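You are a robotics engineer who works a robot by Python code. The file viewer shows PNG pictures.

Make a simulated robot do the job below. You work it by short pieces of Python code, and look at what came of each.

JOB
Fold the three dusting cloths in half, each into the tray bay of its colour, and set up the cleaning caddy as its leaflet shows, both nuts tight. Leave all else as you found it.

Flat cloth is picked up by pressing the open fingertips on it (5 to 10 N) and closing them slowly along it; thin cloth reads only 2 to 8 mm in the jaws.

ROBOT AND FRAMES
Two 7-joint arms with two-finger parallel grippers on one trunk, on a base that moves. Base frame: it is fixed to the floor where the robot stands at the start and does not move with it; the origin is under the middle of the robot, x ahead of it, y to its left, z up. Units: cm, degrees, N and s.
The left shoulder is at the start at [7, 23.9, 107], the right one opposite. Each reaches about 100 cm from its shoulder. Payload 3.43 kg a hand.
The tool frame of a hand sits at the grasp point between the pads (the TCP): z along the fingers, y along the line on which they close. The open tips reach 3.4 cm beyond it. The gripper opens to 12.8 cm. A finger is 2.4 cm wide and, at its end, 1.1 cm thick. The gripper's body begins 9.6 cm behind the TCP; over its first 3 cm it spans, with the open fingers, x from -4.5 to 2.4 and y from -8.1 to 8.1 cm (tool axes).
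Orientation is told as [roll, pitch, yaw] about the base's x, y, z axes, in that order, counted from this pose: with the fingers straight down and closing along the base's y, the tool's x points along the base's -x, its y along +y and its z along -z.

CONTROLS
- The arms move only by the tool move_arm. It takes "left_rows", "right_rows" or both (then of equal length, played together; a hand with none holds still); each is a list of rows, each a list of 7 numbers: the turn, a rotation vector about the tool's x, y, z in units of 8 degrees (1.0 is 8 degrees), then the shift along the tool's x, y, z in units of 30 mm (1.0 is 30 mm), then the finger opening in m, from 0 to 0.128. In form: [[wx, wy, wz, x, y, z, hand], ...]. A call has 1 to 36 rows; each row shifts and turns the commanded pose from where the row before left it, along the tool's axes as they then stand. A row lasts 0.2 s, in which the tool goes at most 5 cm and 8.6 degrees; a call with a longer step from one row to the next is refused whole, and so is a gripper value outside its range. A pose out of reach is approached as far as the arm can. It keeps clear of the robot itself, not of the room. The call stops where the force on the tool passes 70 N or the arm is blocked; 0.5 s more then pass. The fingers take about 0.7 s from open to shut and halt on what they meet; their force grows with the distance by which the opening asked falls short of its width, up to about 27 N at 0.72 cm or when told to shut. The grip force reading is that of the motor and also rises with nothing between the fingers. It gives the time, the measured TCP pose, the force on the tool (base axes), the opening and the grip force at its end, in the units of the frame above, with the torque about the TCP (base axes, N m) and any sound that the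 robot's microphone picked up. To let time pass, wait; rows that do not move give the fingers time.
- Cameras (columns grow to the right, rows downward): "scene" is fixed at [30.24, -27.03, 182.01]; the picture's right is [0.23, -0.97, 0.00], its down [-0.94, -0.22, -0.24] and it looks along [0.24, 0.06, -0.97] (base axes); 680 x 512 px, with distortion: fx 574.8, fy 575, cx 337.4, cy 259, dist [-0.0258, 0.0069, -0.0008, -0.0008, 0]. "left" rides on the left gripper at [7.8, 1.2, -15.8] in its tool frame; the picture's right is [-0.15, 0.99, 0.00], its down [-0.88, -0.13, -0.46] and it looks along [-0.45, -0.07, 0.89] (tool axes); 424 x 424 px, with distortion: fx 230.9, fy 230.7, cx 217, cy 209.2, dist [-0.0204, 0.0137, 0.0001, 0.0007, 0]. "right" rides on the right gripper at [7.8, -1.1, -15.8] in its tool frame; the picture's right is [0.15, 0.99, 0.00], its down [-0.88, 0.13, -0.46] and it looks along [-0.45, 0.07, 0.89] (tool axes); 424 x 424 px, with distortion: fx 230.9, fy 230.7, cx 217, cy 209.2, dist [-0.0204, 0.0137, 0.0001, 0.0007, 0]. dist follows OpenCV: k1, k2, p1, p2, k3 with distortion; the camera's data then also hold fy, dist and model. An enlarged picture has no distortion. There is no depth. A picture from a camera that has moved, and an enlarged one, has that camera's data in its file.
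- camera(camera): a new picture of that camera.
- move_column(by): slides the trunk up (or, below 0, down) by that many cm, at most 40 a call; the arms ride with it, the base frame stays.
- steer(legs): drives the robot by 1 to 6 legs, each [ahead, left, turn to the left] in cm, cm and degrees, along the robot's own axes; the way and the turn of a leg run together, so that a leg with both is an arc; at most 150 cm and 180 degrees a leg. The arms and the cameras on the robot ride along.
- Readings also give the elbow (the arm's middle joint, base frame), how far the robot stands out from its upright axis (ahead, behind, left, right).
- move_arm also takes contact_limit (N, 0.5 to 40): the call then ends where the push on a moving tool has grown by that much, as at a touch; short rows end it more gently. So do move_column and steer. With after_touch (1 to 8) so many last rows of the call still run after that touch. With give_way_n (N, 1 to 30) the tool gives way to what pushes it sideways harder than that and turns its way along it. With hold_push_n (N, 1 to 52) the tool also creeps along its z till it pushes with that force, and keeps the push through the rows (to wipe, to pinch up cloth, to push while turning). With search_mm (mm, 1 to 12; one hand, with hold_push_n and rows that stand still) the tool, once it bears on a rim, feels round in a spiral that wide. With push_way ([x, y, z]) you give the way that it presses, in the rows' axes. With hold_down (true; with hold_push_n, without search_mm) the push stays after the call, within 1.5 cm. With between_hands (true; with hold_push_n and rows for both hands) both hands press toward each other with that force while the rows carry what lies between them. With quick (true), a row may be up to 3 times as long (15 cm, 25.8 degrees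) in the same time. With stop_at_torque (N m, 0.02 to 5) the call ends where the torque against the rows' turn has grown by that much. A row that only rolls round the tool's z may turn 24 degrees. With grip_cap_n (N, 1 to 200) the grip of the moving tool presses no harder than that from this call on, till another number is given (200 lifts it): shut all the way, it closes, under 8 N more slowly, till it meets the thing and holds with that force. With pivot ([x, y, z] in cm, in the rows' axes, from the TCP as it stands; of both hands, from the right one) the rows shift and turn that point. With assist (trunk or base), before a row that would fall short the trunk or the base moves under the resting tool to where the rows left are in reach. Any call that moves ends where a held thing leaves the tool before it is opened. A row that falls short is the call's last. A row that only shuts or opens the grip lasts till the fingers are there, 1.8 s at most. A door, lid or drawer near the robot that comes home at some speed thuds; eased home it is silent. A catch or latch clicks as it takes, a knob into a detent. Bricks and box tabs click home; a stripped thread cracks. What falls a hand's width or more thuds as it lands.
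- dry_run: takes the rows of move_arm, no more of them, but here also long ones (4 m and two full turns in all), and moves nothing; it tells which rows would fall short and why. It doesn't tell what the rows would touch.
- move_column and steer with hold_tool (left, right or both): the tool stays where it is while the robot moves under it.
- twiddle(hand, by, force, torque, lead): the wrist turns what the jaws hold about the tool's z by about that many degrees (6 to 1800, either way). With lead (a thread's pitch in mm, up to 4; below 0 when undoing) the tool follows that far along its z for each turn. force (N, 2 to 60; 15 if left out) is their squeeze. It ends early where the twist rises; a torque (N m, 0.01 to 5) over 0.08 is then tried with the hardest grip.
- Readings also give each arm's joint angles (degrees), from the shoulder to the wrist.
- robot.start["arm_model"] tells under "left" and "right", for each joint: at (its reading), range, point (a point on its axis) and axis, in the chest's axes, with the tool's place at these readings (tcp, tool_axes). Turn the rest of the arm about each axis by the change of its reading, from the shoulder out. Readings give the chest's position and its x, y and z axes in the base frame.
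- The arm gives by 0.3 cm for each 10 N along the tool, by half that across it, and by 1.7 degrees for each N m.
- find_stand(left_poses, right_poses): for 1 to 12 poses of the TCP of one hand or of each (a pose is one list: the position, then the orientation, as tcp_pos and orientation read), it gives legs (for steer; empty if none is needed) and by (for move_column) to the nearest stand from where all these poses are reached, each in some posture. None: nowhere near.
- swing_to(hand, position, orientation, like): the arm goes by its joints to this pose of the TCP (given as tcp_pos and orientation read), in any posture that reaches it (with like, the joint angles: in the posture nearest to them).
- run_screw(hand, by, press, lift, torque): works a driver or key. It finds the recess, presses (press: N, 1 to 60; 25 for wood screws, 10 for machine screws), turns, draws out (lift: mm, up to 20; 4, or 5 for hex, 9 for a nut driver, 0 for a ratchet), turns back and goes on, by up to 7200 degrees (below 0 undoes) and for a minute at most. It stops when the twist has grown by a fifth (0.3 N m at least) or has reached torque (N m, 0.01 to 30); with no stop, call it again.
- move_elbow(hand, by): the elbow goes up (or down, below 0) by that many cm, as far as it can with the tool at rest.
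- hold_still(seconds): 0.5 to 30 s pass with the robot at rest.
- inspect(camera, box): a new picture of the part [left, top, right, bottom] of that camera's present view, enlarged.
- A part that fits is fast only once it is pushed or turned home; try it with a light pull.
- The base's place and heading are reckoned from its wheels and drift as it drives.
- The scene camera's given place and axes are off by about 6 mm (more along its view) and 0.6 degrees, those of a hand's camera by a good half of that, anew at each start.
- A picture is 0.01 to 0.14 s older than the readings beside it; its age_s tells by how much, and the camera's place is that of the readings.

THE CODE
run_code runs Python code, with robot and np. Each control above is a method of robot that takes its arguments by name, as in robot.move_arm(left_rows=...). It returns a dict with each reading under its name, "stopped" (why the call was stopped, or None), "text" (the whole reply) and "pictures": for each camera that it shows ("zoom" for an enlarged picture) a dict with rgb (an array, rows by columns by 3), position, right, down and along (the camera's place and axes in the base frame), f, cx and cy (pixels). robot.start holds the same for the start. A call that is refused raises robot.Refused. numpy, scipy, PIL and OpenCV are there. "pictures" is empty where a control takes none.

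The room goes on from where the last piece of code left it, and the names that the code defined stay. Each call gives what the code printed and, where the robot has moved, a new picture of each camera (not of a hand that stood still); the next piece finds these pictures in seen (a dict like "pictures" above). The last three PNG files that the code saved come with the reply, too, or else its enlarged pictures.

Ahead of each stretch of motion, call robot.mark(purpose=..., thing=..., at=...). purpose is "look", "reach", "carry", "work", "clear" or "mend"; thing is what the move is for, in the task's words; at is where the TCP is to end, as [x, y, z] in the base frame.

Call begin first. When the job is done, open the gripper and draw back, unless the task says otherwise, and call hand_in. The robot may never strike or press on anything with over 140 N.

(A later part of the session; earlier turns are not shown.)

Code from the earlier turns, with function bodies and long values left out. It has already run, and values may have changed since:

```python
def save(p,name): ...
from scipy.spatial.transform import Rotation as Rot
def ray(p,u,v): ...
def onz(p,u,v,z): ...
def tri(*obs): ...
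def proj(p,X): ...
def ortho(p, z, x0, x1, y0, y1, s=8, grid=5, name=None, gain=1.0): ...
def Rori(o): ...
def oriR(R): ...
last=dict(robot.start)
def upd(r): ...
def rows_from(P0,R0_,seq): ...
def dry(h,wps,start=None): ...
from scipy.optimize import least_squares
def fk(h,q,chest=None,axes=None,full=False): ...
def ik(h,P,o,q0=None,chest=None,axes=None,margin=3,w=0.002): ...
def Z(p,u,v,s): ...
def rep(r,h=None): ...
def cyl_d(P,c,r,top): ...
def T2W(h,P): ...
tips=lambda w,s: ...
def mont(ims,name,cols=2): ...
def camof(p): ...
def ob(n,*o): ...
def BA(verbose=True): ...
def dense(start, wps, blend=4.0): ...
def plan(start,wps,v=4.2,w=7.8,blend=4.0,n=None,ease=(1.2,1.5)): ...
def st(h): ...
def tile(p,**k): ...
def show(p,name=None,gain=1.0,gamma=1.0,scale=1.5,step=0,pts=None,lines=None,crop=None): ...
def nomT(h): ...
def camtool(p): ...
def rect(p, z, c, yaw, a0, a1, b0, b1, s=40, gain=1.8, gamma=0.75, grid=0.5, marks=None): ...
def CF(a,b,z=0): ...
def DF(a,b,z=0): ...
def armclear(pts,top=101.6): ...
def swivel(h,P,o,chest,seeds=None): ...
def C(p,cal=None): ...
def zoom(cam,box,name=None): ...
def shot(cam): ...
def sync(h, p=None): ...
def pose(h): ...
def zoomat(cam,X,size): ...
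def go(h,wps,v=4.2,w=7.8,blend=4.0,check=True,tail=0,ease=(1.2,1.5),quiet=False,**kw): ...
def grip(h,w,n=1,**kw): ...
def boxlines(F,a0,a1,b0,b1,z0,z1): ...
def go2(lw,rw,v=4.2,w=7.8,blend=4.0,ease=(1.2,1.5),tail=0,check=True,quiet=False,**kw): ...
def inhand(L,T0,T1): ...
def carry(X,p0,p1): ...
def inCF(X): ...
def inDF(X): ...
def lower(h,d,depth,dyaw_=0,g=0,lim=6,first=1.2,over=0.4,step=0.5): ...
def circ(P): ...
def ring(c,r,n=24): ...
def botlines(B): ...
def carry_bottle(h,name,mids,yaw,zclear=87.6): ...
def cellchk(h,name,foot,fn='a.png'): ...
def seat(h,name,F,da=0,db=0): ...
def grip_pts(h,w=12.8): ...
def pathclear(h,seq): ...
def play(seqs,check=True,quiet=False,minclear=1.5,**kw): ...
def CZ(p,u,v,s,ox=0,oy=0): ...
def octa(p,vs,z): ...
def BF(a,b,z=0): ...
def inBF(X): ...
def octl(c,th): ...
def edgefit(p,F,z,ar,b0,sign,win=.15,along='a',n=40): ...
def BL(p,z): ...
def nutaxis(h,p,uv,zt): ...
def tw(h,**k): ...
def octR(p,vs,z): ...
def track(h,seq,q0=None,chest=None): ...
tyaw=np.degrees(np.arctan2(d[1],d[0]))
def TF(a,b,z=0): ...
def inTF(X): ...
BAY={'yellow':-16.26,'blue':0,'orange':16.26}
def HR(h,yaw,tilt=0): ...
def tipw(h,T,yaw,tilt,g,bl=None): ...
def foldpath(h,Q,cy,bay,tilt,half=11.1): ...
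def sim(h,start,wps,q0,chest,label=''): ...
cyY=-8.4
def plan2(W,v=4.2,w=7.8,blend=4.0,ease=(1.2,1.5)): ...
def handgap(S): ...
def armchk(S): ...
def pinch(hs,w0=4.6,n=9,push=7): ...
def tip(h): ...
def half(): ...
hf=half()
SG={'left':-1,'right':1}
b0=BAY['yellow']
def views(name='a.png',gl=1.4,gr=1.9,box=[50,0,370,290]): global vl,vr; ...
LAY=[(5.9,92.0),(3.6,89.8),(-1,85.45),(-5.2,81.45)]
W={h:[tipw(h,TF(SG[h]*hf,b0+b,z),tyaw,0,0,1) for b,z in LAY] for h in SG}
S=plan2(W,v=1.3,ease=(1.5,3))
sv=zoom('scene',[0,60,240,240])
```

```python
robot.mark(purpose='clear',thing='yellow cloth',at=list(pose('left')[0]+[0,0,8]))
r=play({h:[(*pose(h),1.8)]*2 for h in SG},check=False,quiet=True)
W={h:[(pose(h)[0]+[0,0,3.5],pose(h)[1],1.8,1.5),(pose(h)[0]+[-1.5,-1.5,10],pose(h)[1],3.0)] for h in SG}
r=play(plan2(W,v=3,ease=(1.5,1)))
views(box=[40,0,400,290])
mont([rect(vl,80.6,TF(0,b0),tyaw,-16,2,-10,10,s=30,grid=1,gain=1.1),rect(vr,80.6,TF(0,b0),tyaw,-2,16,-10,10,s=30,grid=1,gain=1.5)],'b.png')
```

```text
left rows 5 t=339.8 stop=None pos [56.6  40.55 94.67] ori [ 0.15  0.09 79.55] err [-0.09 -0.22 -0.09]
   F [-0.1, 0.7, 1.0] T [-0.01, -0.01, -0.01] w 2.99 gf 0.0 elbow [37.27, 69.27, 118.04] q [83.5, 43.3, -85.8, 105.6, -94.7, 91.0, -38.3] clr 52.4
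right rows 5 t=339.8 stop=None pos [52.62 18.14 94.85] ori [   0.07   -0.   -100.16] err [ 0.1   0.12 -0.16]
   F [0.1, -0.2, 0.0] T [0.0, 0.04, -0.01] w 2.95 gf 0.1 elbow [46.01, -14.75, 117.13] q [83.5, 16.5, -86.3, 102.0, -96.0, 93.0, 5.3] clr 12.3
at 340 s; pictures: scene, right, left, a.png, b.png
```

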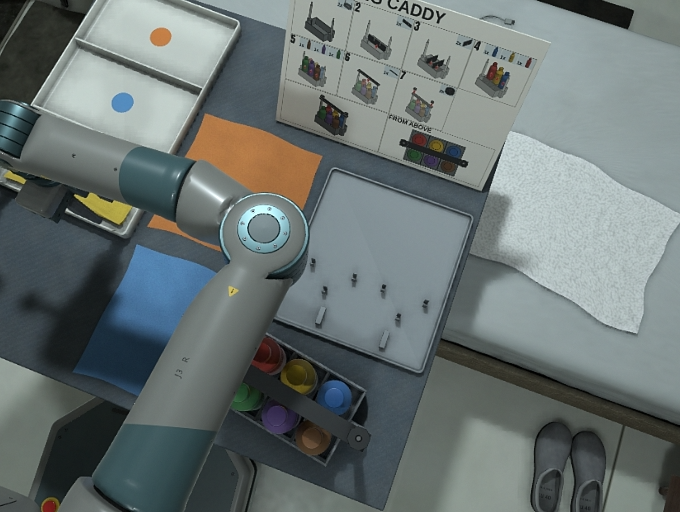

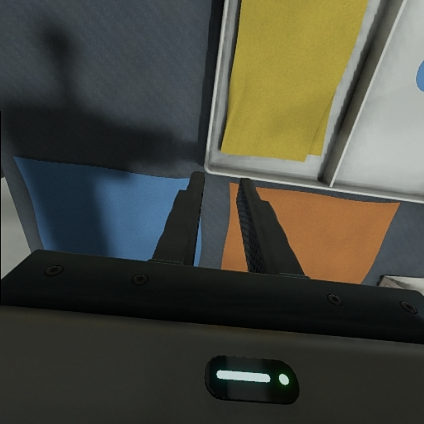

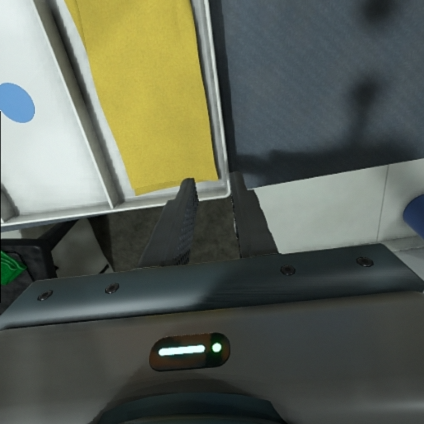

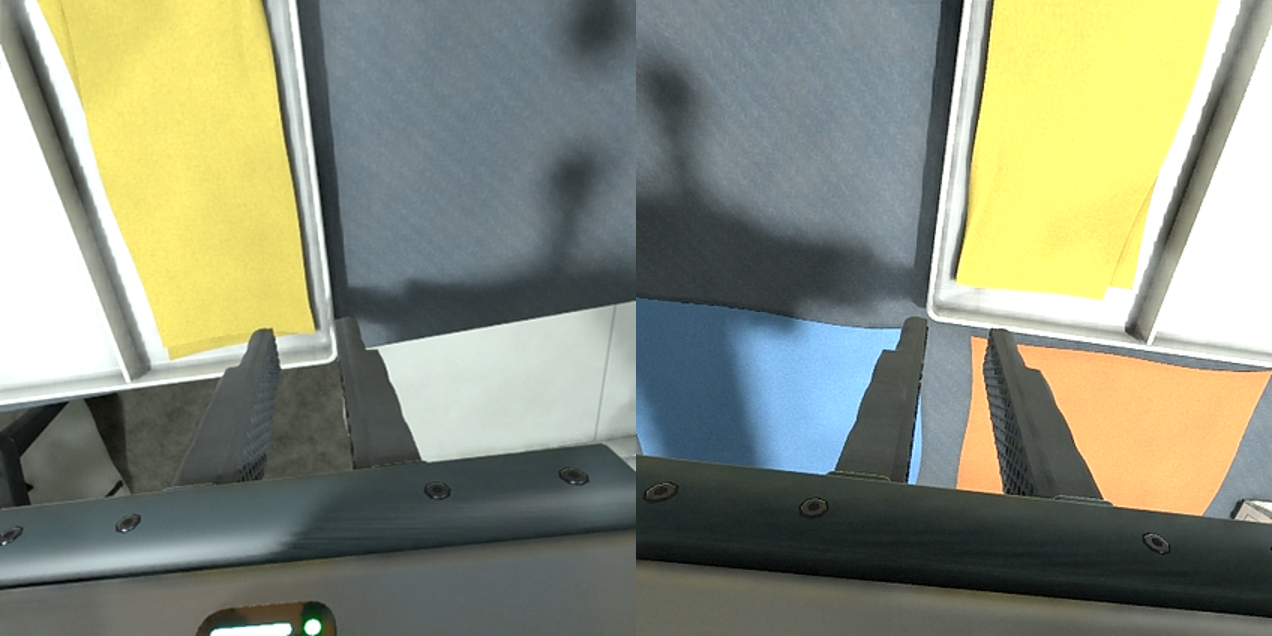

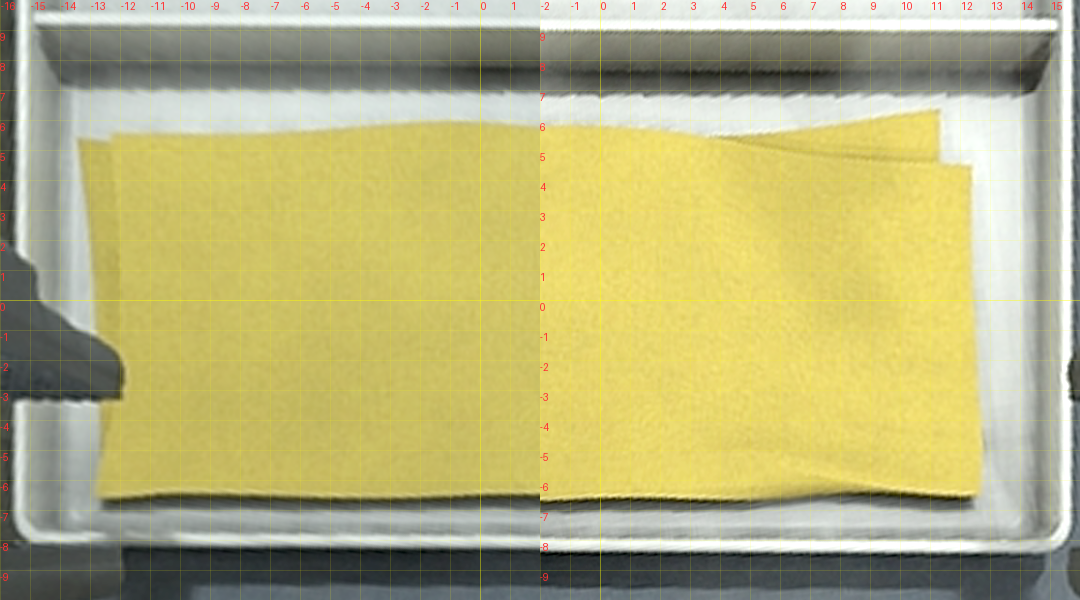

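```python
cyB=-8.7;QB={'left':np.array([37.65,15.85,80.1]),'right':np.array([35.3,1.4,80.1])}
chs=np.array(last['chest position'])
for j3 in(-86,-100,-110,-120):
    q=np.array(last['right_joint angles']);P,R=pose('right')
    s=least_squares(lambda q:np.r_[fk('right',q)[0]-P,Rot.from_matrix(fk('right',q)[1].T@R).as_rotvec(degrees=True)*.3,.05*(q[2]-j3)],q);q=s.x
    print('j3',j3,'elbow',fk('right',q,full=True)[2][3])
    s_,q=sim('right',(P,R,3),[tipw('right',[44,6,106],cyB,0,4.6),tipw('right',[36.5,-2.5,106.5],cyB,0,4.6)],q,chs,'hover')
    s_,q=sim('right',s_,[tipw('right',QB['right']+[0,0,24],cyB,0,4.6),tipw('right',QB['right'],cyB,0,4.6)],q,chs,'down')
    s_,q=sim('right',s_,foldpath('right',QB['right'],cyB,'blue',15),q,chs,'fold')
```

```text
j3 -86 elbow [ 46.03 -14.99 116.99]
hover right maxerr 0.00 clear 12.2 min elbow z 118 q range [ 84.  19. -85. 105. -95.  94.   5.] [ 96.  49. -72. 139. -71. 101.  11.]
down right maxerr 0.08 clear 0.9 min elbow z 109 q range [  68.   43.  -94.  138. -115.   89.   14.] [ 95.  47. -73. 143. -72. 100.  19.]
fold right maxerr 0.00 clear 2.5 min elbow z 110 q range [  70.    2.  -93.   42. -112.   79.  -38.] [ 89.  44. -82. 143. -89.  96.  18.]
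j3 -100 elbow [ 46.34 -14.62 123.98]
hover right maxerr 0.00 clear 17.1 min elbow z 125 q range [ 95.  19. -99. 105. -88.  81.   6.] [110.  50. -91. 139. -70.  90.   7.]
down right maxerr 0.08 clear 2.9 min elbow z 116 q range [  81.   41. -110.  138. -114.   78.   10.] [110.  48. -91. 143. -71.  89.  19.]
fold right maxerr 0.00 clear 4.5 min elbow z 116 q range [  83.    1. -109.   42. -112.   74.  -37.] [100.  43. -98. 143. -88.  84.  19.]
j3 -110 elbow [ 46.07 -13.32 128.95]
hover right maxerr 0.00 clear 20.2 min elbow z 130 q range [ 102.   17. -110.  105.  -82.   72.    4.] [ 121.   49. -104.  139.  -69.   82.    5.]
down right maxerr 0.08 clear 4.0 min elbow z 120 q range [  90.   38. -121.  138. -114.   69.    7.] [ 120.   47. -104.  143.  -70.   80.   23.]
fold right maxerr 0.00 clear 5.6 min elbow z 118 q range [  86.    1. -120.   42. -112.   70.  -37.] [ 109.   41. -107.  143.  -82.   74.   23.]
j3 -120 elbow [ 45.33 -11.09 133.8 ]
hover right maxerr 0.00 clear 22.9 min elbow z 135 q range [ 110.   13. -120.  105.  -76.   62.    0.] [ 133.   47. -116.  139.  -67.   73.    3.]
down right maxerr 0.08 clear 5.0 min elbow z 125 q range [  98.   33. -132.  138. -115.   60.    4.] [ 131.   44. -118.  143.  -68.   71.   27.]
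fold right maxerr 0.00 clear 6.5 min elbow z 120 q range [  89.   -0. -131.   42. -112.   61.  -38.] [ 119.   37. -115.  143.  -75.   70.   27.]
at 340 s; pictures: none, as the robot has not moved
```

```python
robot.mark(purpose='reach',thing='blue cloth',at=list(QB['left']+[0,0,3.4]))
r=rep(robot.move_elbow(hand='right',by=11),'right');sync('right');sync('left')
W={'right':[tipw('right',[45,5,105],cyB,0,4.6,5),tipw('right',[38,-3.5,107],cyB,0,4.6,0),tipw('right',[38,-3.5,107],cyB,0,4.6)],
   'left':[tipw('left',[48,29,93],cyB,0,4.6,5),tipw('left',QB['left']+[0,2,9],cyB,0,4.6,3),tipw('left',QB['left']+[0,0,3],cyB,0,4.6)]}
a=plan(st('left'),W['left'],v=3.6,ease=(2,3));b=plan(st('right'),W['right'][:2],v=4,ease=(1.2,2));b=b+[b[-1]]*(len(a)-len(b))
S={'left':a,'right':b};armchk(S)
r=play(S)
lB1=zoom('left',[60,20,370,270]);ortho(C(lB1),80.1,21,55,0,24,s=28,grid=2,gain=1.2,name='a.png')
sv=zoom('scene',[0,100,200,250]);rect(sv,80.6,TF(0,b0),tyaw,-16,16,-10,10,s=30,grid=1,gain=1.2).save('b.png')
```

```text
stopped=None t=341.3
 right pos [52.64, 18.84, 94.91] ori [0.1, -0.1, -100.2] F [-1.0, -0.5, -0.4] T [-0.01, 0.03, 0.0] w 2.95 gf 0.1
   q [100.6, 14.3, -108.6, 102.0, -83.2, 72.5, 5.2] elbow [45.75, -13.29, 128.41]
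 trunk travel left (down, up): [-69.8, 24.2]
 robot x, y, heading: [-2.89, 18.7, 0.0]
 chest position: [-2.17, 18.51, 121.73]
left ik err 0.00 arm clear 20.9 min elbow z 111 end q [  75.   13.  -95.  121. -106.   91.   10.]
right ik err 0.00 arm clear 19.7 min elbow z 129 end q [ 120.   51. -103.  136.  -69.   84.    1.]
hand gap 3.2
right path clearance {'postL': 5.6, 'postR': 26.5, 'mid': 11.6, 'midL': 7.8, 'midR': 17.3}
left rows 13 t=345.2 stop=None pos [37.64 15.95 86.43] ori [-0.01 -0.29 81.27] err [-0.01  0.1  -0.07]
   F [0.3, -0.5, 0.8] T [-0.02, 0.0, 0.01] w 4.61 gf 0.0 elbow [45.13, 49.26, 110.53] q [75.2, 13.8, -94.8, 122.2, -106.8, 91.0, 10.2] clr 21.8
right rows 13 t=345.2 stop=None pos [ 38.14  -3.75 110.37] ori [ -0.21  -0.07 -98.85] err [ 0.14 -0.25 -0.03]
   F [0.0, -0.8, -0.1] T [-0.02, -0.03, -0.02] w 4.55 gf 0.1 elbow [30.73, -36.02, 136.81] q [120.6, 49.5, -102.6, 135.9, -68.5, 84.0, 2.1] clr 25.4
at 345 s; pictures: scene, right, left, a.png, b.png
```

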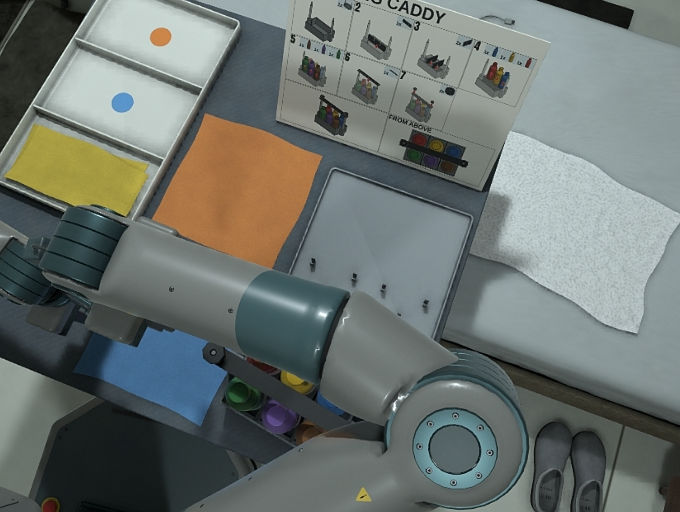

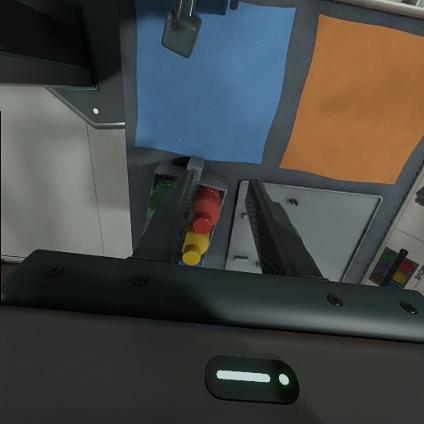

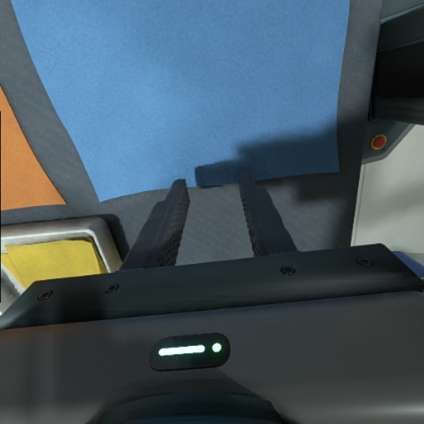

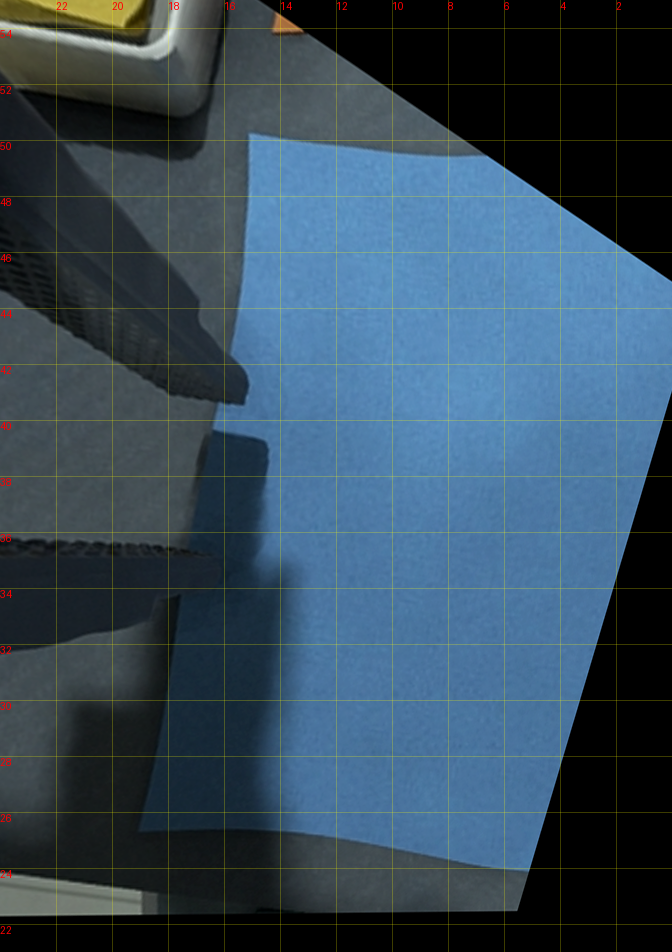

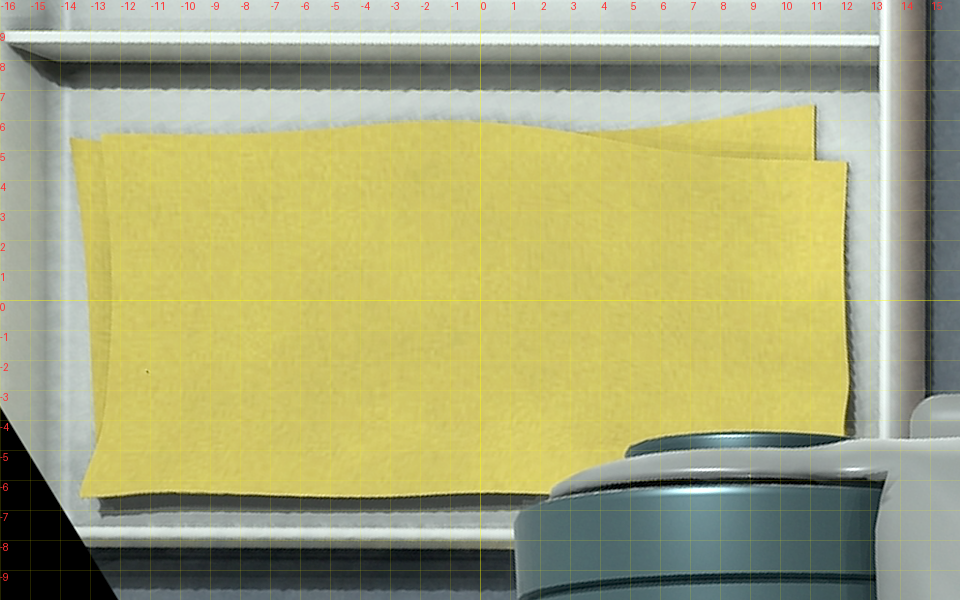

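```python
QB['left']=np.array([37.57,15.55,80.1])
r=go('left',[tipw('left',QB['left']+[0,0,.3],cyB,0,4.6)],v=1.2,ease=(.8,2))
robot.mark(purpose='work',thing='blue cloth',at=list(QB['left']+[1,11,3.8]))
r=pinch(['left'],push=8)
p=shot('left');show(p,'b.png',gain=1.3,scale=2)
```

```text
left rows 4 t=346.3 stop=None pos [37.59 15.57 83.76] ori [-0.25  0.09 81.24] err [ 0.02  0.02 -0.04]
   F [0.3, 0.5, 0.1] T [-0.03, 0.01, 0.02] w 4.61 gf 0.0 elbow [44.92, 49.07, 108.92] q [72.8, 13.6, -96.7, 120.6, -110.2, 89.5, 9.4] clr 20.8
left [37.71 15.49 83.6 ] [-0.2   0.01 81.53] F [0.7, -0.7, 9.0] w 0.25 27.1
None 351.7
at 352 s; pictures: scene, left, b.png
```

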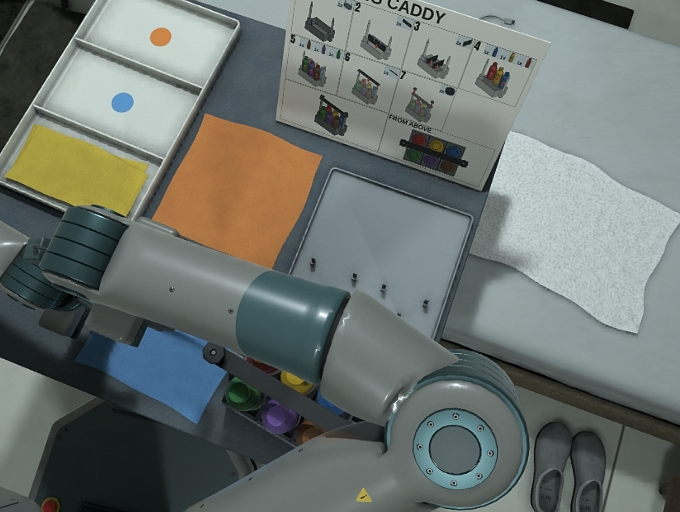

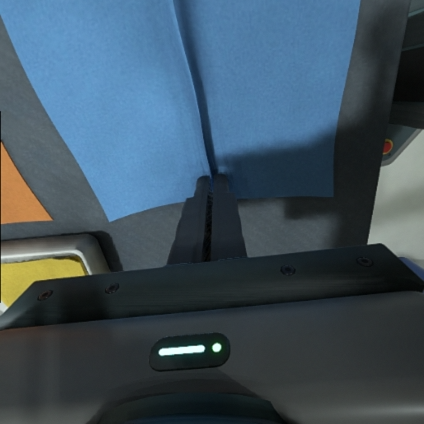

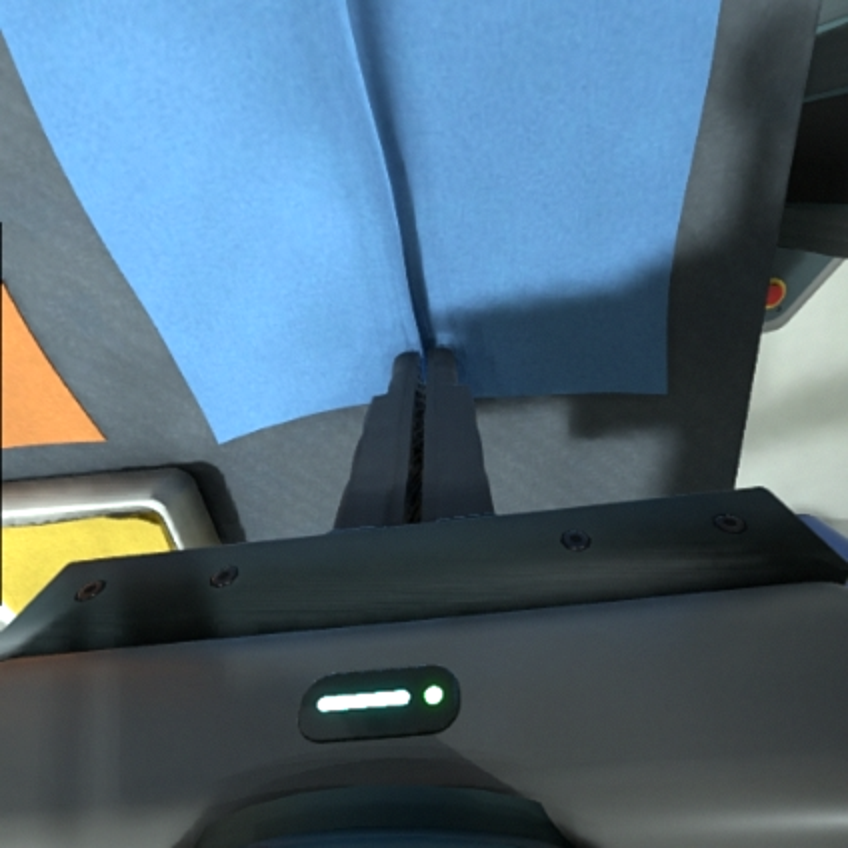

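```python
eb_=np.array([np.cos(np.radians(cyB)),np.sin(np.radians(cyB)),0])
print('left halves',[round(float((onz(C(p),*Z(0,*uv,2)[1:],80.1)-pose('left')[0])@eb_),2) for uv in[(219,443),(667,393)]])
T0=tip('left');T1=np.r_[T0[:2]+[1.2,11],80.65]
W={'left':[tipw('left',T0+[0,.3,.75],cyB,0,0,.5),tipw('left',T1+[0,0,.3],cyB,0,0)],'right':[tipw('right',[36.5,2.5,106.5],cyB,0,4.6,2),tipw('right',[35.8,4.0,103],cyB,0,4.6)]}
S=plan2(W,v=1.6,ease=(2,3));armchk(S)
r=play(S)
rB_=zoom('right',[110,0,330,220]);ortho(C(rB_),80.1,19,53,-4,30,s=28,grid=2,gain=1.6,name='a.png')
```

```text
left halves [10.78, -10.86]
left ik err 0.00 arm clear 20.1 min elbow z 109 end q [  74.   29.  -97.  127. -110.   87.    2.]
right ik err 0.00 arm clear 24.7 min elbow z 136 end q [ 116.   38. -104.  139.  -74.   77.   16.]
hand gap 11.5
right path clearance {'postL': 5.5, 'postR': 26.4, 'mid': 11.5, 'midL': 7.8, 'midR': 17.2}
left rows 10 t=354.2 stop=None pos [38.79 26.65 83.98] ori [ 0.02 -0.01 81.01] err [-0.13  0.16 -0.37]
   F [-0.2, -0.4, 0.3] T [0.0, 0.0, -0.03] w 0.25 gf 27.4 elbow [41.47, 60.8, 110.44] q [73.7, 29.8, -96.9, 128.6, -110.6, 87.4, 1.2] clr 31.8
right rows 10 t=354.2 stop=None pos [ 35.63   4.1  106.46] ori [  0.19   0.08 -98.46] err [-0.17  0.1   0.06]
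   F [0.6, 0.0, 0.7] T [-0.04, 0.03, 0.0] w 4.55 gf 0.1 elbow [37.43, -28.18, 137.41] q [116.8, 36.2, -102.9, 139.8, -73.6, 76.2, 17.7] clr 26.3
at 354 s; pictures: scene, right, left, a.png
```

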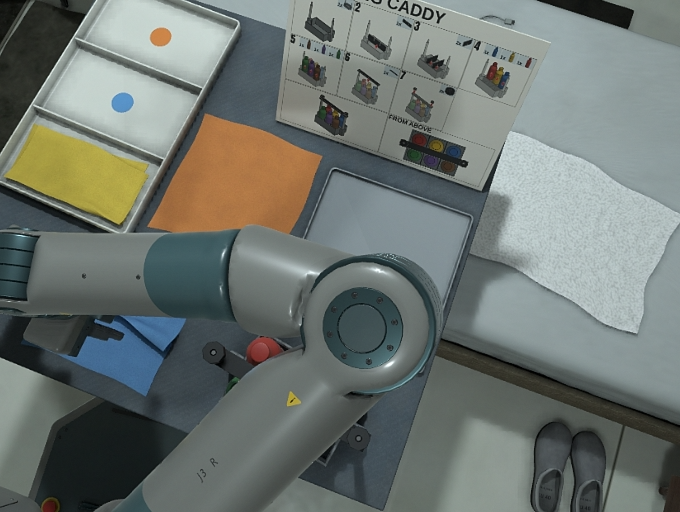

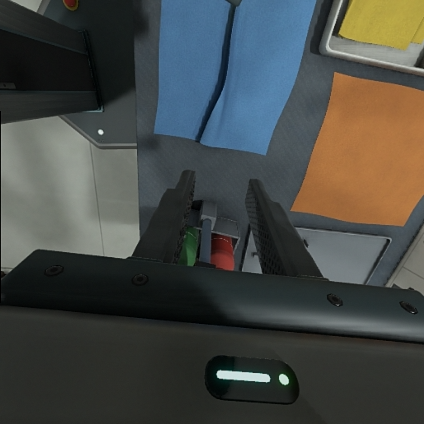

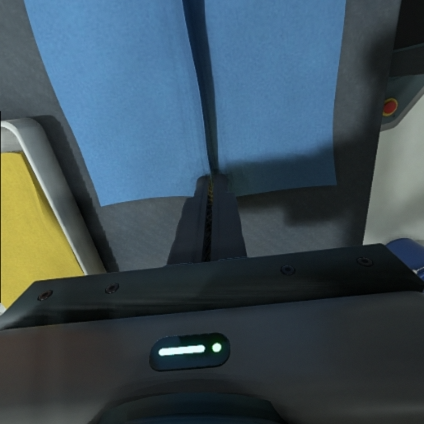

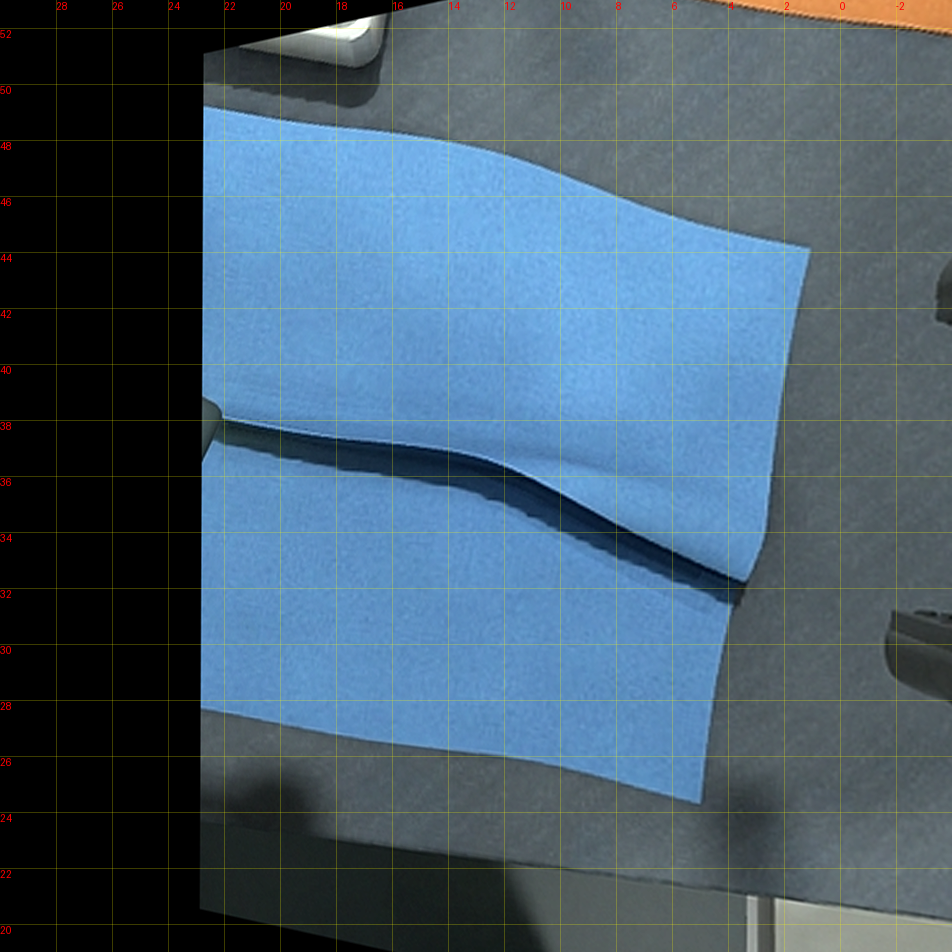

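```python
sP=zoomat('scene',[34,4,80.5],70);show(sP,'a.png',gain=1.4,gamma=.8,scale=1.4,pts=[[32.2,3.45,80.1],[34.4,2.7,80.1]])
rP=zoomat('right',[34,5,80.5],70);show(rP,'b.png',gain=2,gamma=.8,scale=2)
lP=zoom('left',[140,0,260,120]);show(lP,'c.png',gain=1.6,gamma=.8,scale=2)
```

```text
at 354 s; pictures: a.png, b.png, c.png
```

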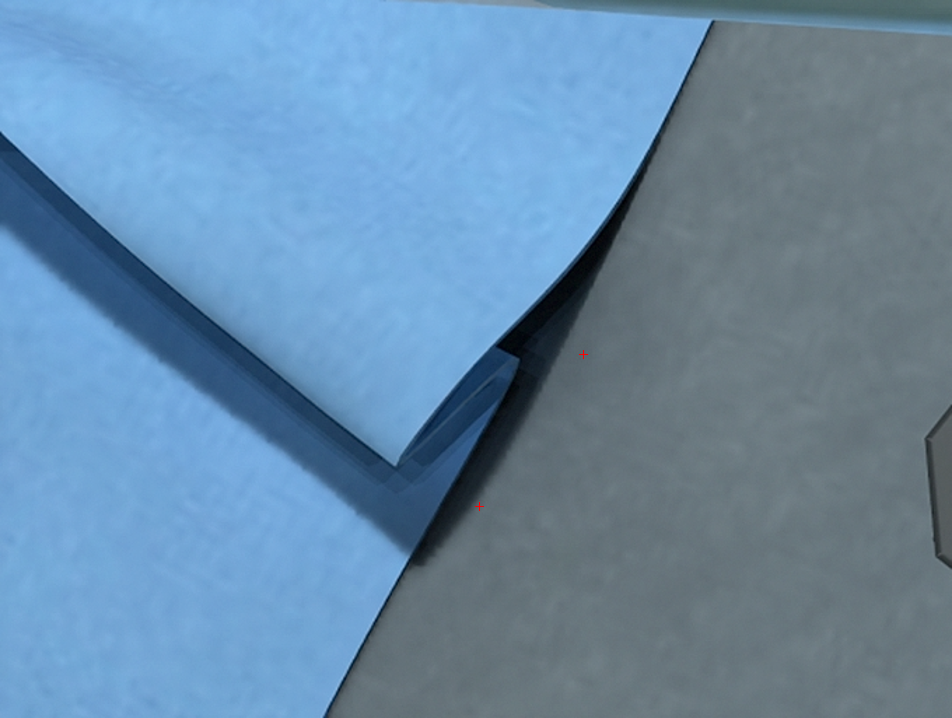

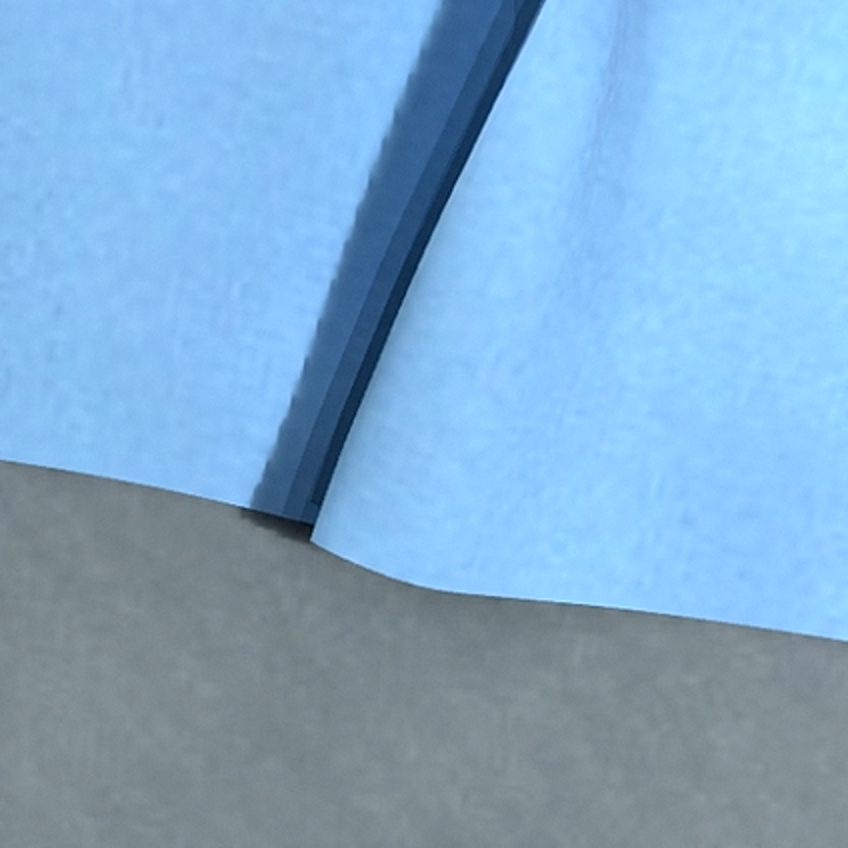

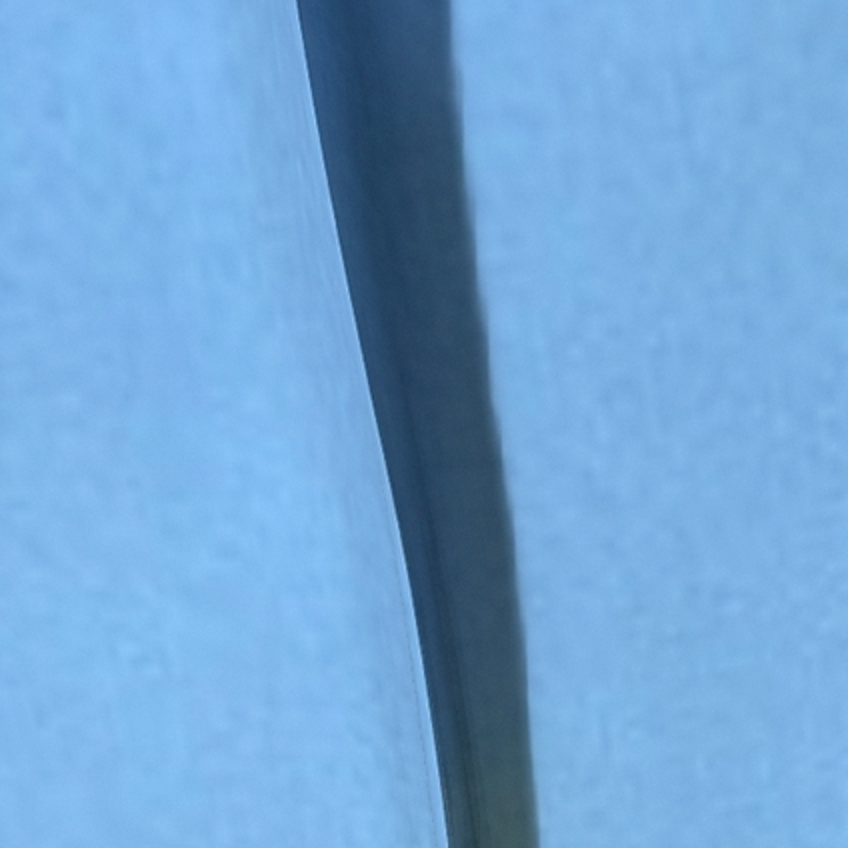

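```python
import inspect as _i
print(pose('left')); print(pose('right'))
```

```text
(array([38.79, 26.65, 83.98]), array([[-0.16, -0.99, -0.  ],
       [-0.99,  0.16,  0.  ],
       [-0.  ,  0.  , -1.  ]]))
(array([ 35.63,   4.1 , 106.46]), array([[ 0.15,  0.99,  0.  ],
       [ 0.99, -0.15,  0.  ],
       [ 0.  ,  0.  , -1.  ]]))
at 354 s; pictures: none, as the robot has not moved
```

```python
s0=shot('scene');r0=shot('right');l0=shot('left')
show(s0,'a.png',scale=1.6)
rP=zoomat('right',np.array([33.5,5,80.5]),110);show(rP,'b.png',scale=2)
lP=zoomat('left',np.array([34,6,80.5]),150);show(l0,'c.png',scale=2)
print(rP['rgb'].shape)
```

```text
(424, 424, 3)
at 354 s; pictures: a.png, b.png, c.png
```

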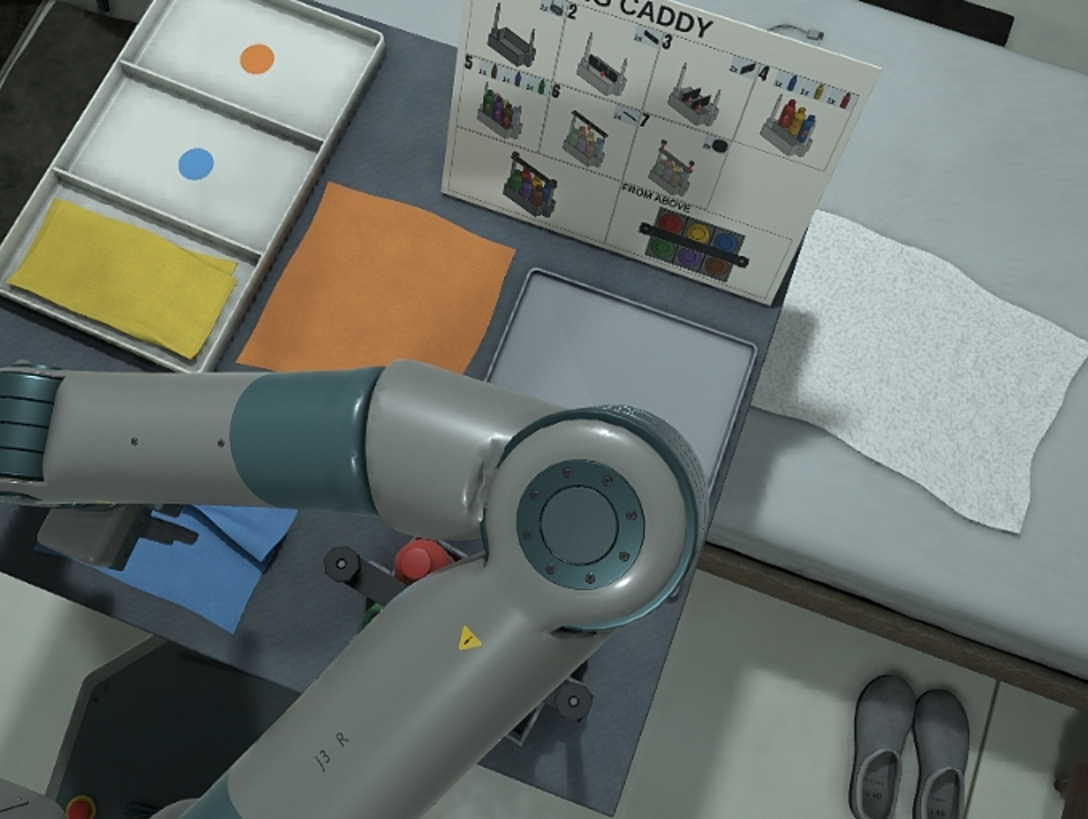

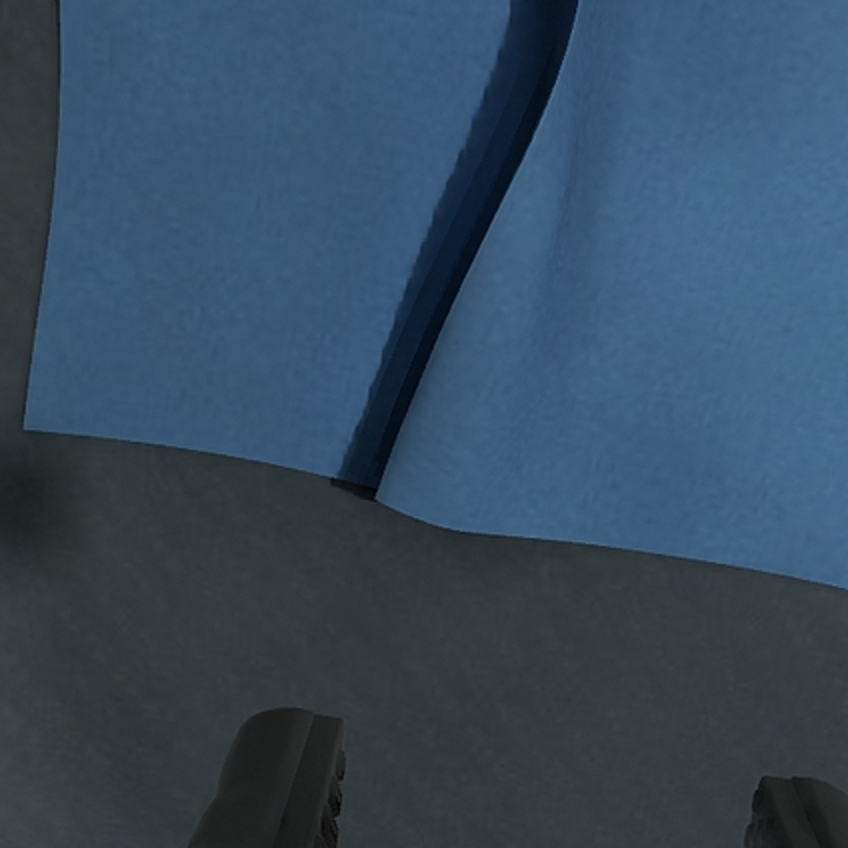

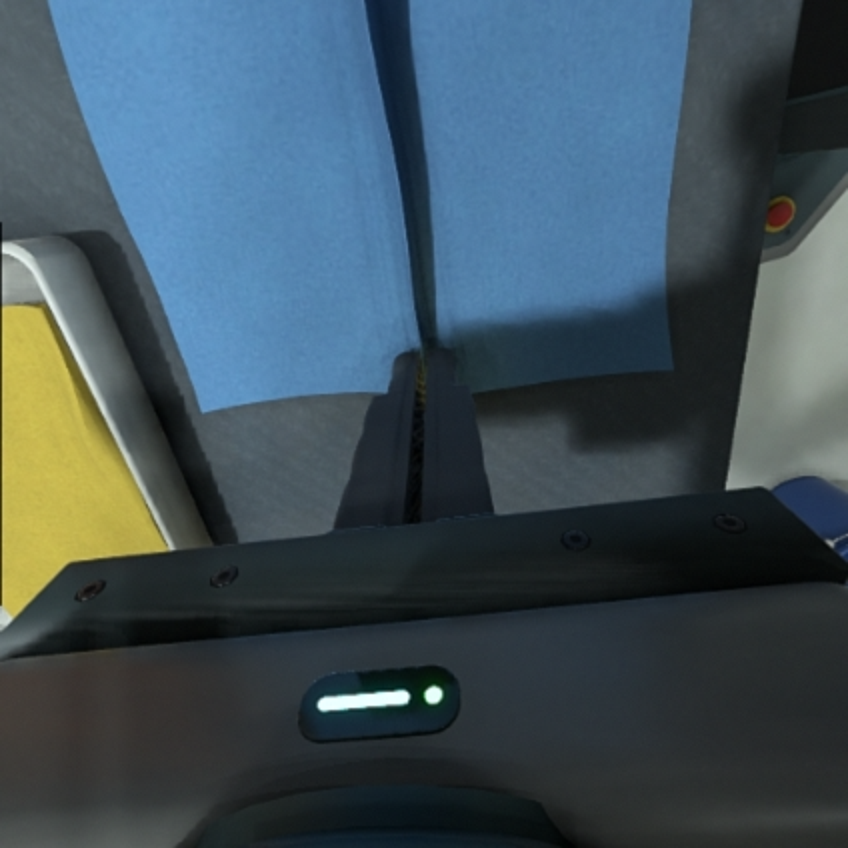

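```python
sP=zoomat('scene',np.array([33.5,5,80.5]),114);show(sP,'a.png',scale=1.4,step=50,gain=1.3)
rP2=zoomat('right',np.array([33.2,4.5,80.5]),71);show(rP2,'b.png',scale=2,step=50,gain=1.6)
show(r0,'c.png',scale=2,gain=1.4)
```

```text
at 354 s; pictures: a.png, b.png, c.png
```

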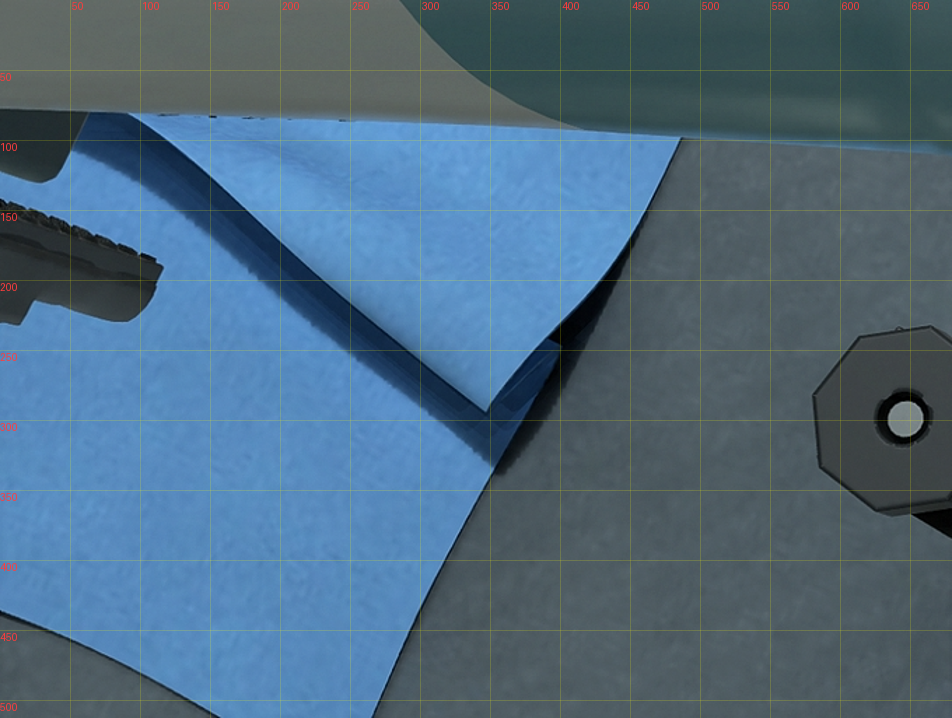

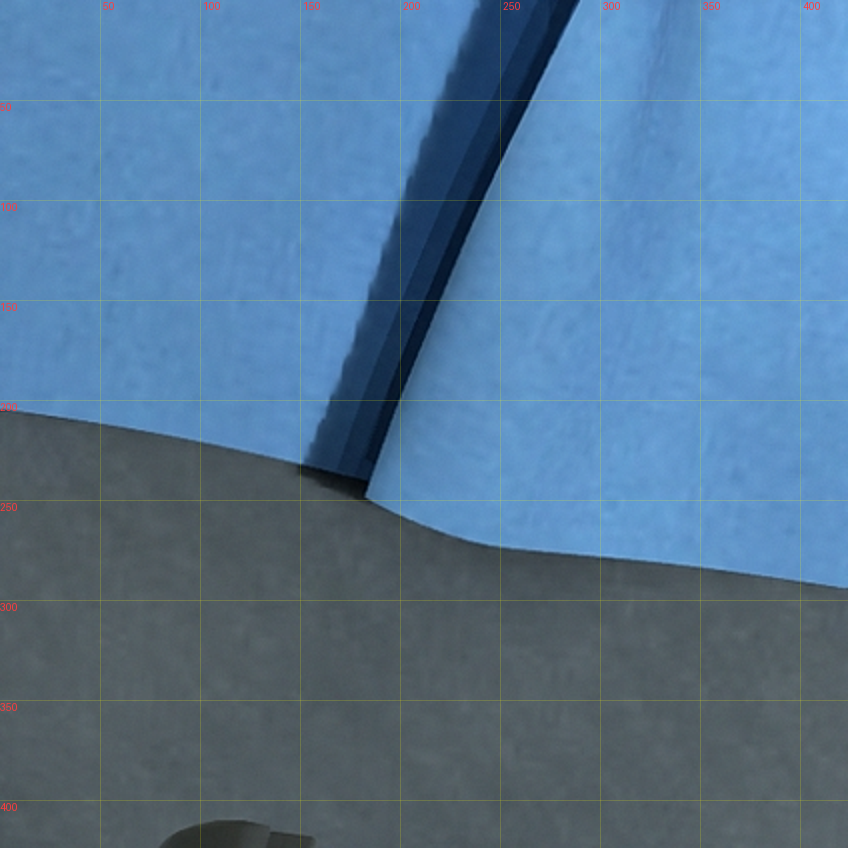

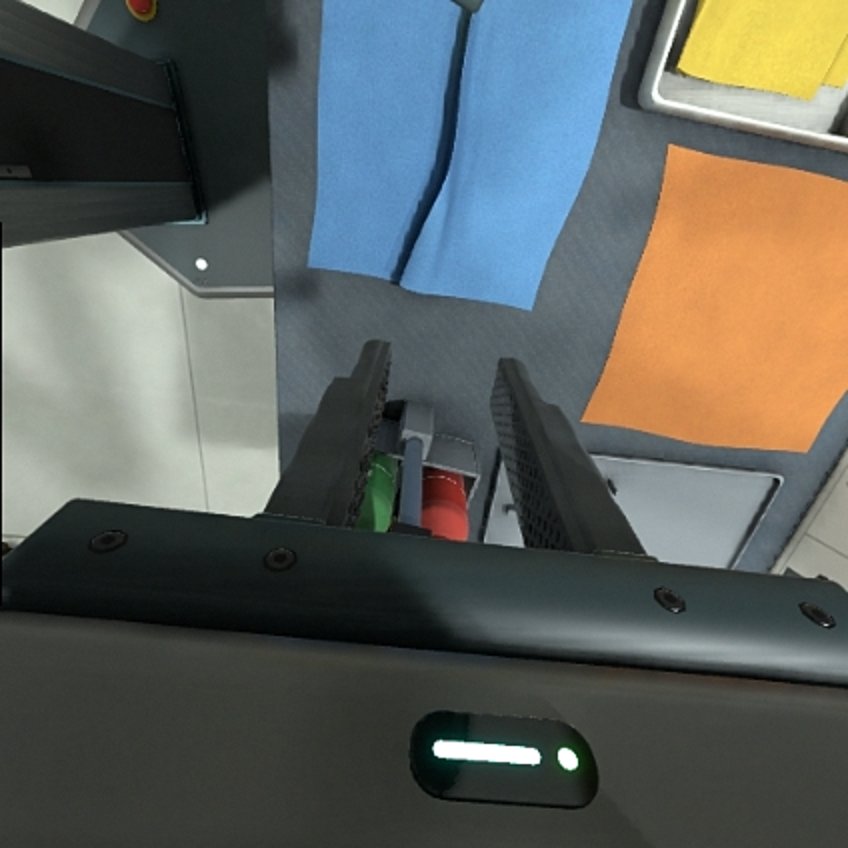

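```python
print(tri((C(sP),347.5,294),(C(rP2),183,248)))
print('underfold',onz(C(sP),399,245,80.15), onz(C(sP),399,245,80.5))
for uv in [(408,222),(430,200),(455,160),(487,100),(353,335),(300,437),(266,510)]:
    print(uv,onz(C(sP),*uv,80.15),onz(C(sP),*uv,81.2))
for uv in [(183,248),(215,265),(250,274),(300,278),(420,294),(183,240),(150,232),(5,205),(225,132),(270,33)]:
    print(uv,onz(C(rP2),*uv,80.15),onz(C(rP2),*uv,81.3))
```

```text
(array([32.42,  3.88, 82.56]), [0.03, 0.03])
underfold [34.19  3.56 80.15] [34.18  3.46 80.5 ]
(408, 222) [34.91  3.5  80.15] [34.86  3.19 81.2 ]
(430, 200) [35.69  3.06 80.15] [35.63  2.75 81.2 ]
(455, 160) [37.01  2.67 80.15] [36.93  2.37 81.2 ]
(487, 100) [38.96  2.26 80.15] [38.87  1.96 81.2 ]
(353, 335) [31.34  4.11 80.15] [31.32  3.79 81.2 ]
(300, 437) [28.14  4.74 80.15] [28.16  4.42 81.2 ]
(266, 510) [25.91  5.08 80.15] [25.95  4.75 81.2 ]
(183, 248) [32.27  3.39 80.15] [32.36  3.62 81.3 ]
(215, 265) [33.21  2.89 80.15] [33.27  3.13 81.3 ]
(250, 274) [34.25  2.62 80.15] [34.28  2.87 81.3 ]
(300, 278) [35.75  2.49 80.15] [35.74  2.74 81.3 ]
(420, 294) [39.38  1.99 80.15] [39.27  2.26 81.3 ]
(183, 240) [32.28  3.62 80.15] [32.37  3.85 81.3 ]
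(150, 232) [31.32  3.86 80.15] [31.43  4.08 81.3 ]
(5, 205) [27.11  4.65 80.15] [27.33  4.85 81.3 ]
(225, 132) [33.61  6.64 80.15] [33.65  6.78 81.3 ]
(270, 33) [34.92  9.22 80.15] [34.93  9.29 81.3 ]
at 354 s; pictures: none, as the robot has not moved
```

```python
T=np.array([34.35,4.8,80.8])
w=[tipw('right',T+[0,0,6],-8.5,0,5.4,3),tipw('right',T,-8.5,0,5.4)]
S={'right':plan(st('right'),w,v=3.6,w=7,ease=(1.2,3))}
armchk(S); print(pathclear('right',S['right']))
SL={'left':[st('left')]*len(S['right']),'right':S['right']}
print('gap',handgap(SL))
```

```text
right ik err 0.00 arm clear 5.9 min elbow z 120 end q [  90.   32. -120.  138. -113.   71.   29.]
{'postL': 7.2, 'postR': 30.1, 'mid': 13.6, 'midL': 8.2, 'midR': 20.0}
gap 2.5
at 354 s; pictures: none, as the robot has not moved
```

```python
robot.mark(purpose='reach',thing='blue dusting cloth',at=[34.35,5.35,84.2])
r=play(S)
r1=shot('right');show(r1,'a.png',scale=2,gain=1.4)
z1=zoomat('right',tip('right'),130);show(z1,'b.png',scale=2,gain=1.5)
print(tip('right'))
```

```text
right rows 9 t=357.6 stop=None pos [34.45  4.8  84.4 ] ori [ -0.07  -0.07 -98.47] err [ 0.1 -0.   0.2]
   F [-1.0, 0.2, 0.1] T [-0.01, -0.03, -0.01] w 5.4 gf 0.1 elbow [42.68, -24.6, 120.63] q [90.8, 30.4, -119.7, 138.1, -112.4, 70.6, 29.9] clr 7.3
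[34.44  4.79 81.  ]
at 358 s; pictures: scene, right, a.png, b.png
```

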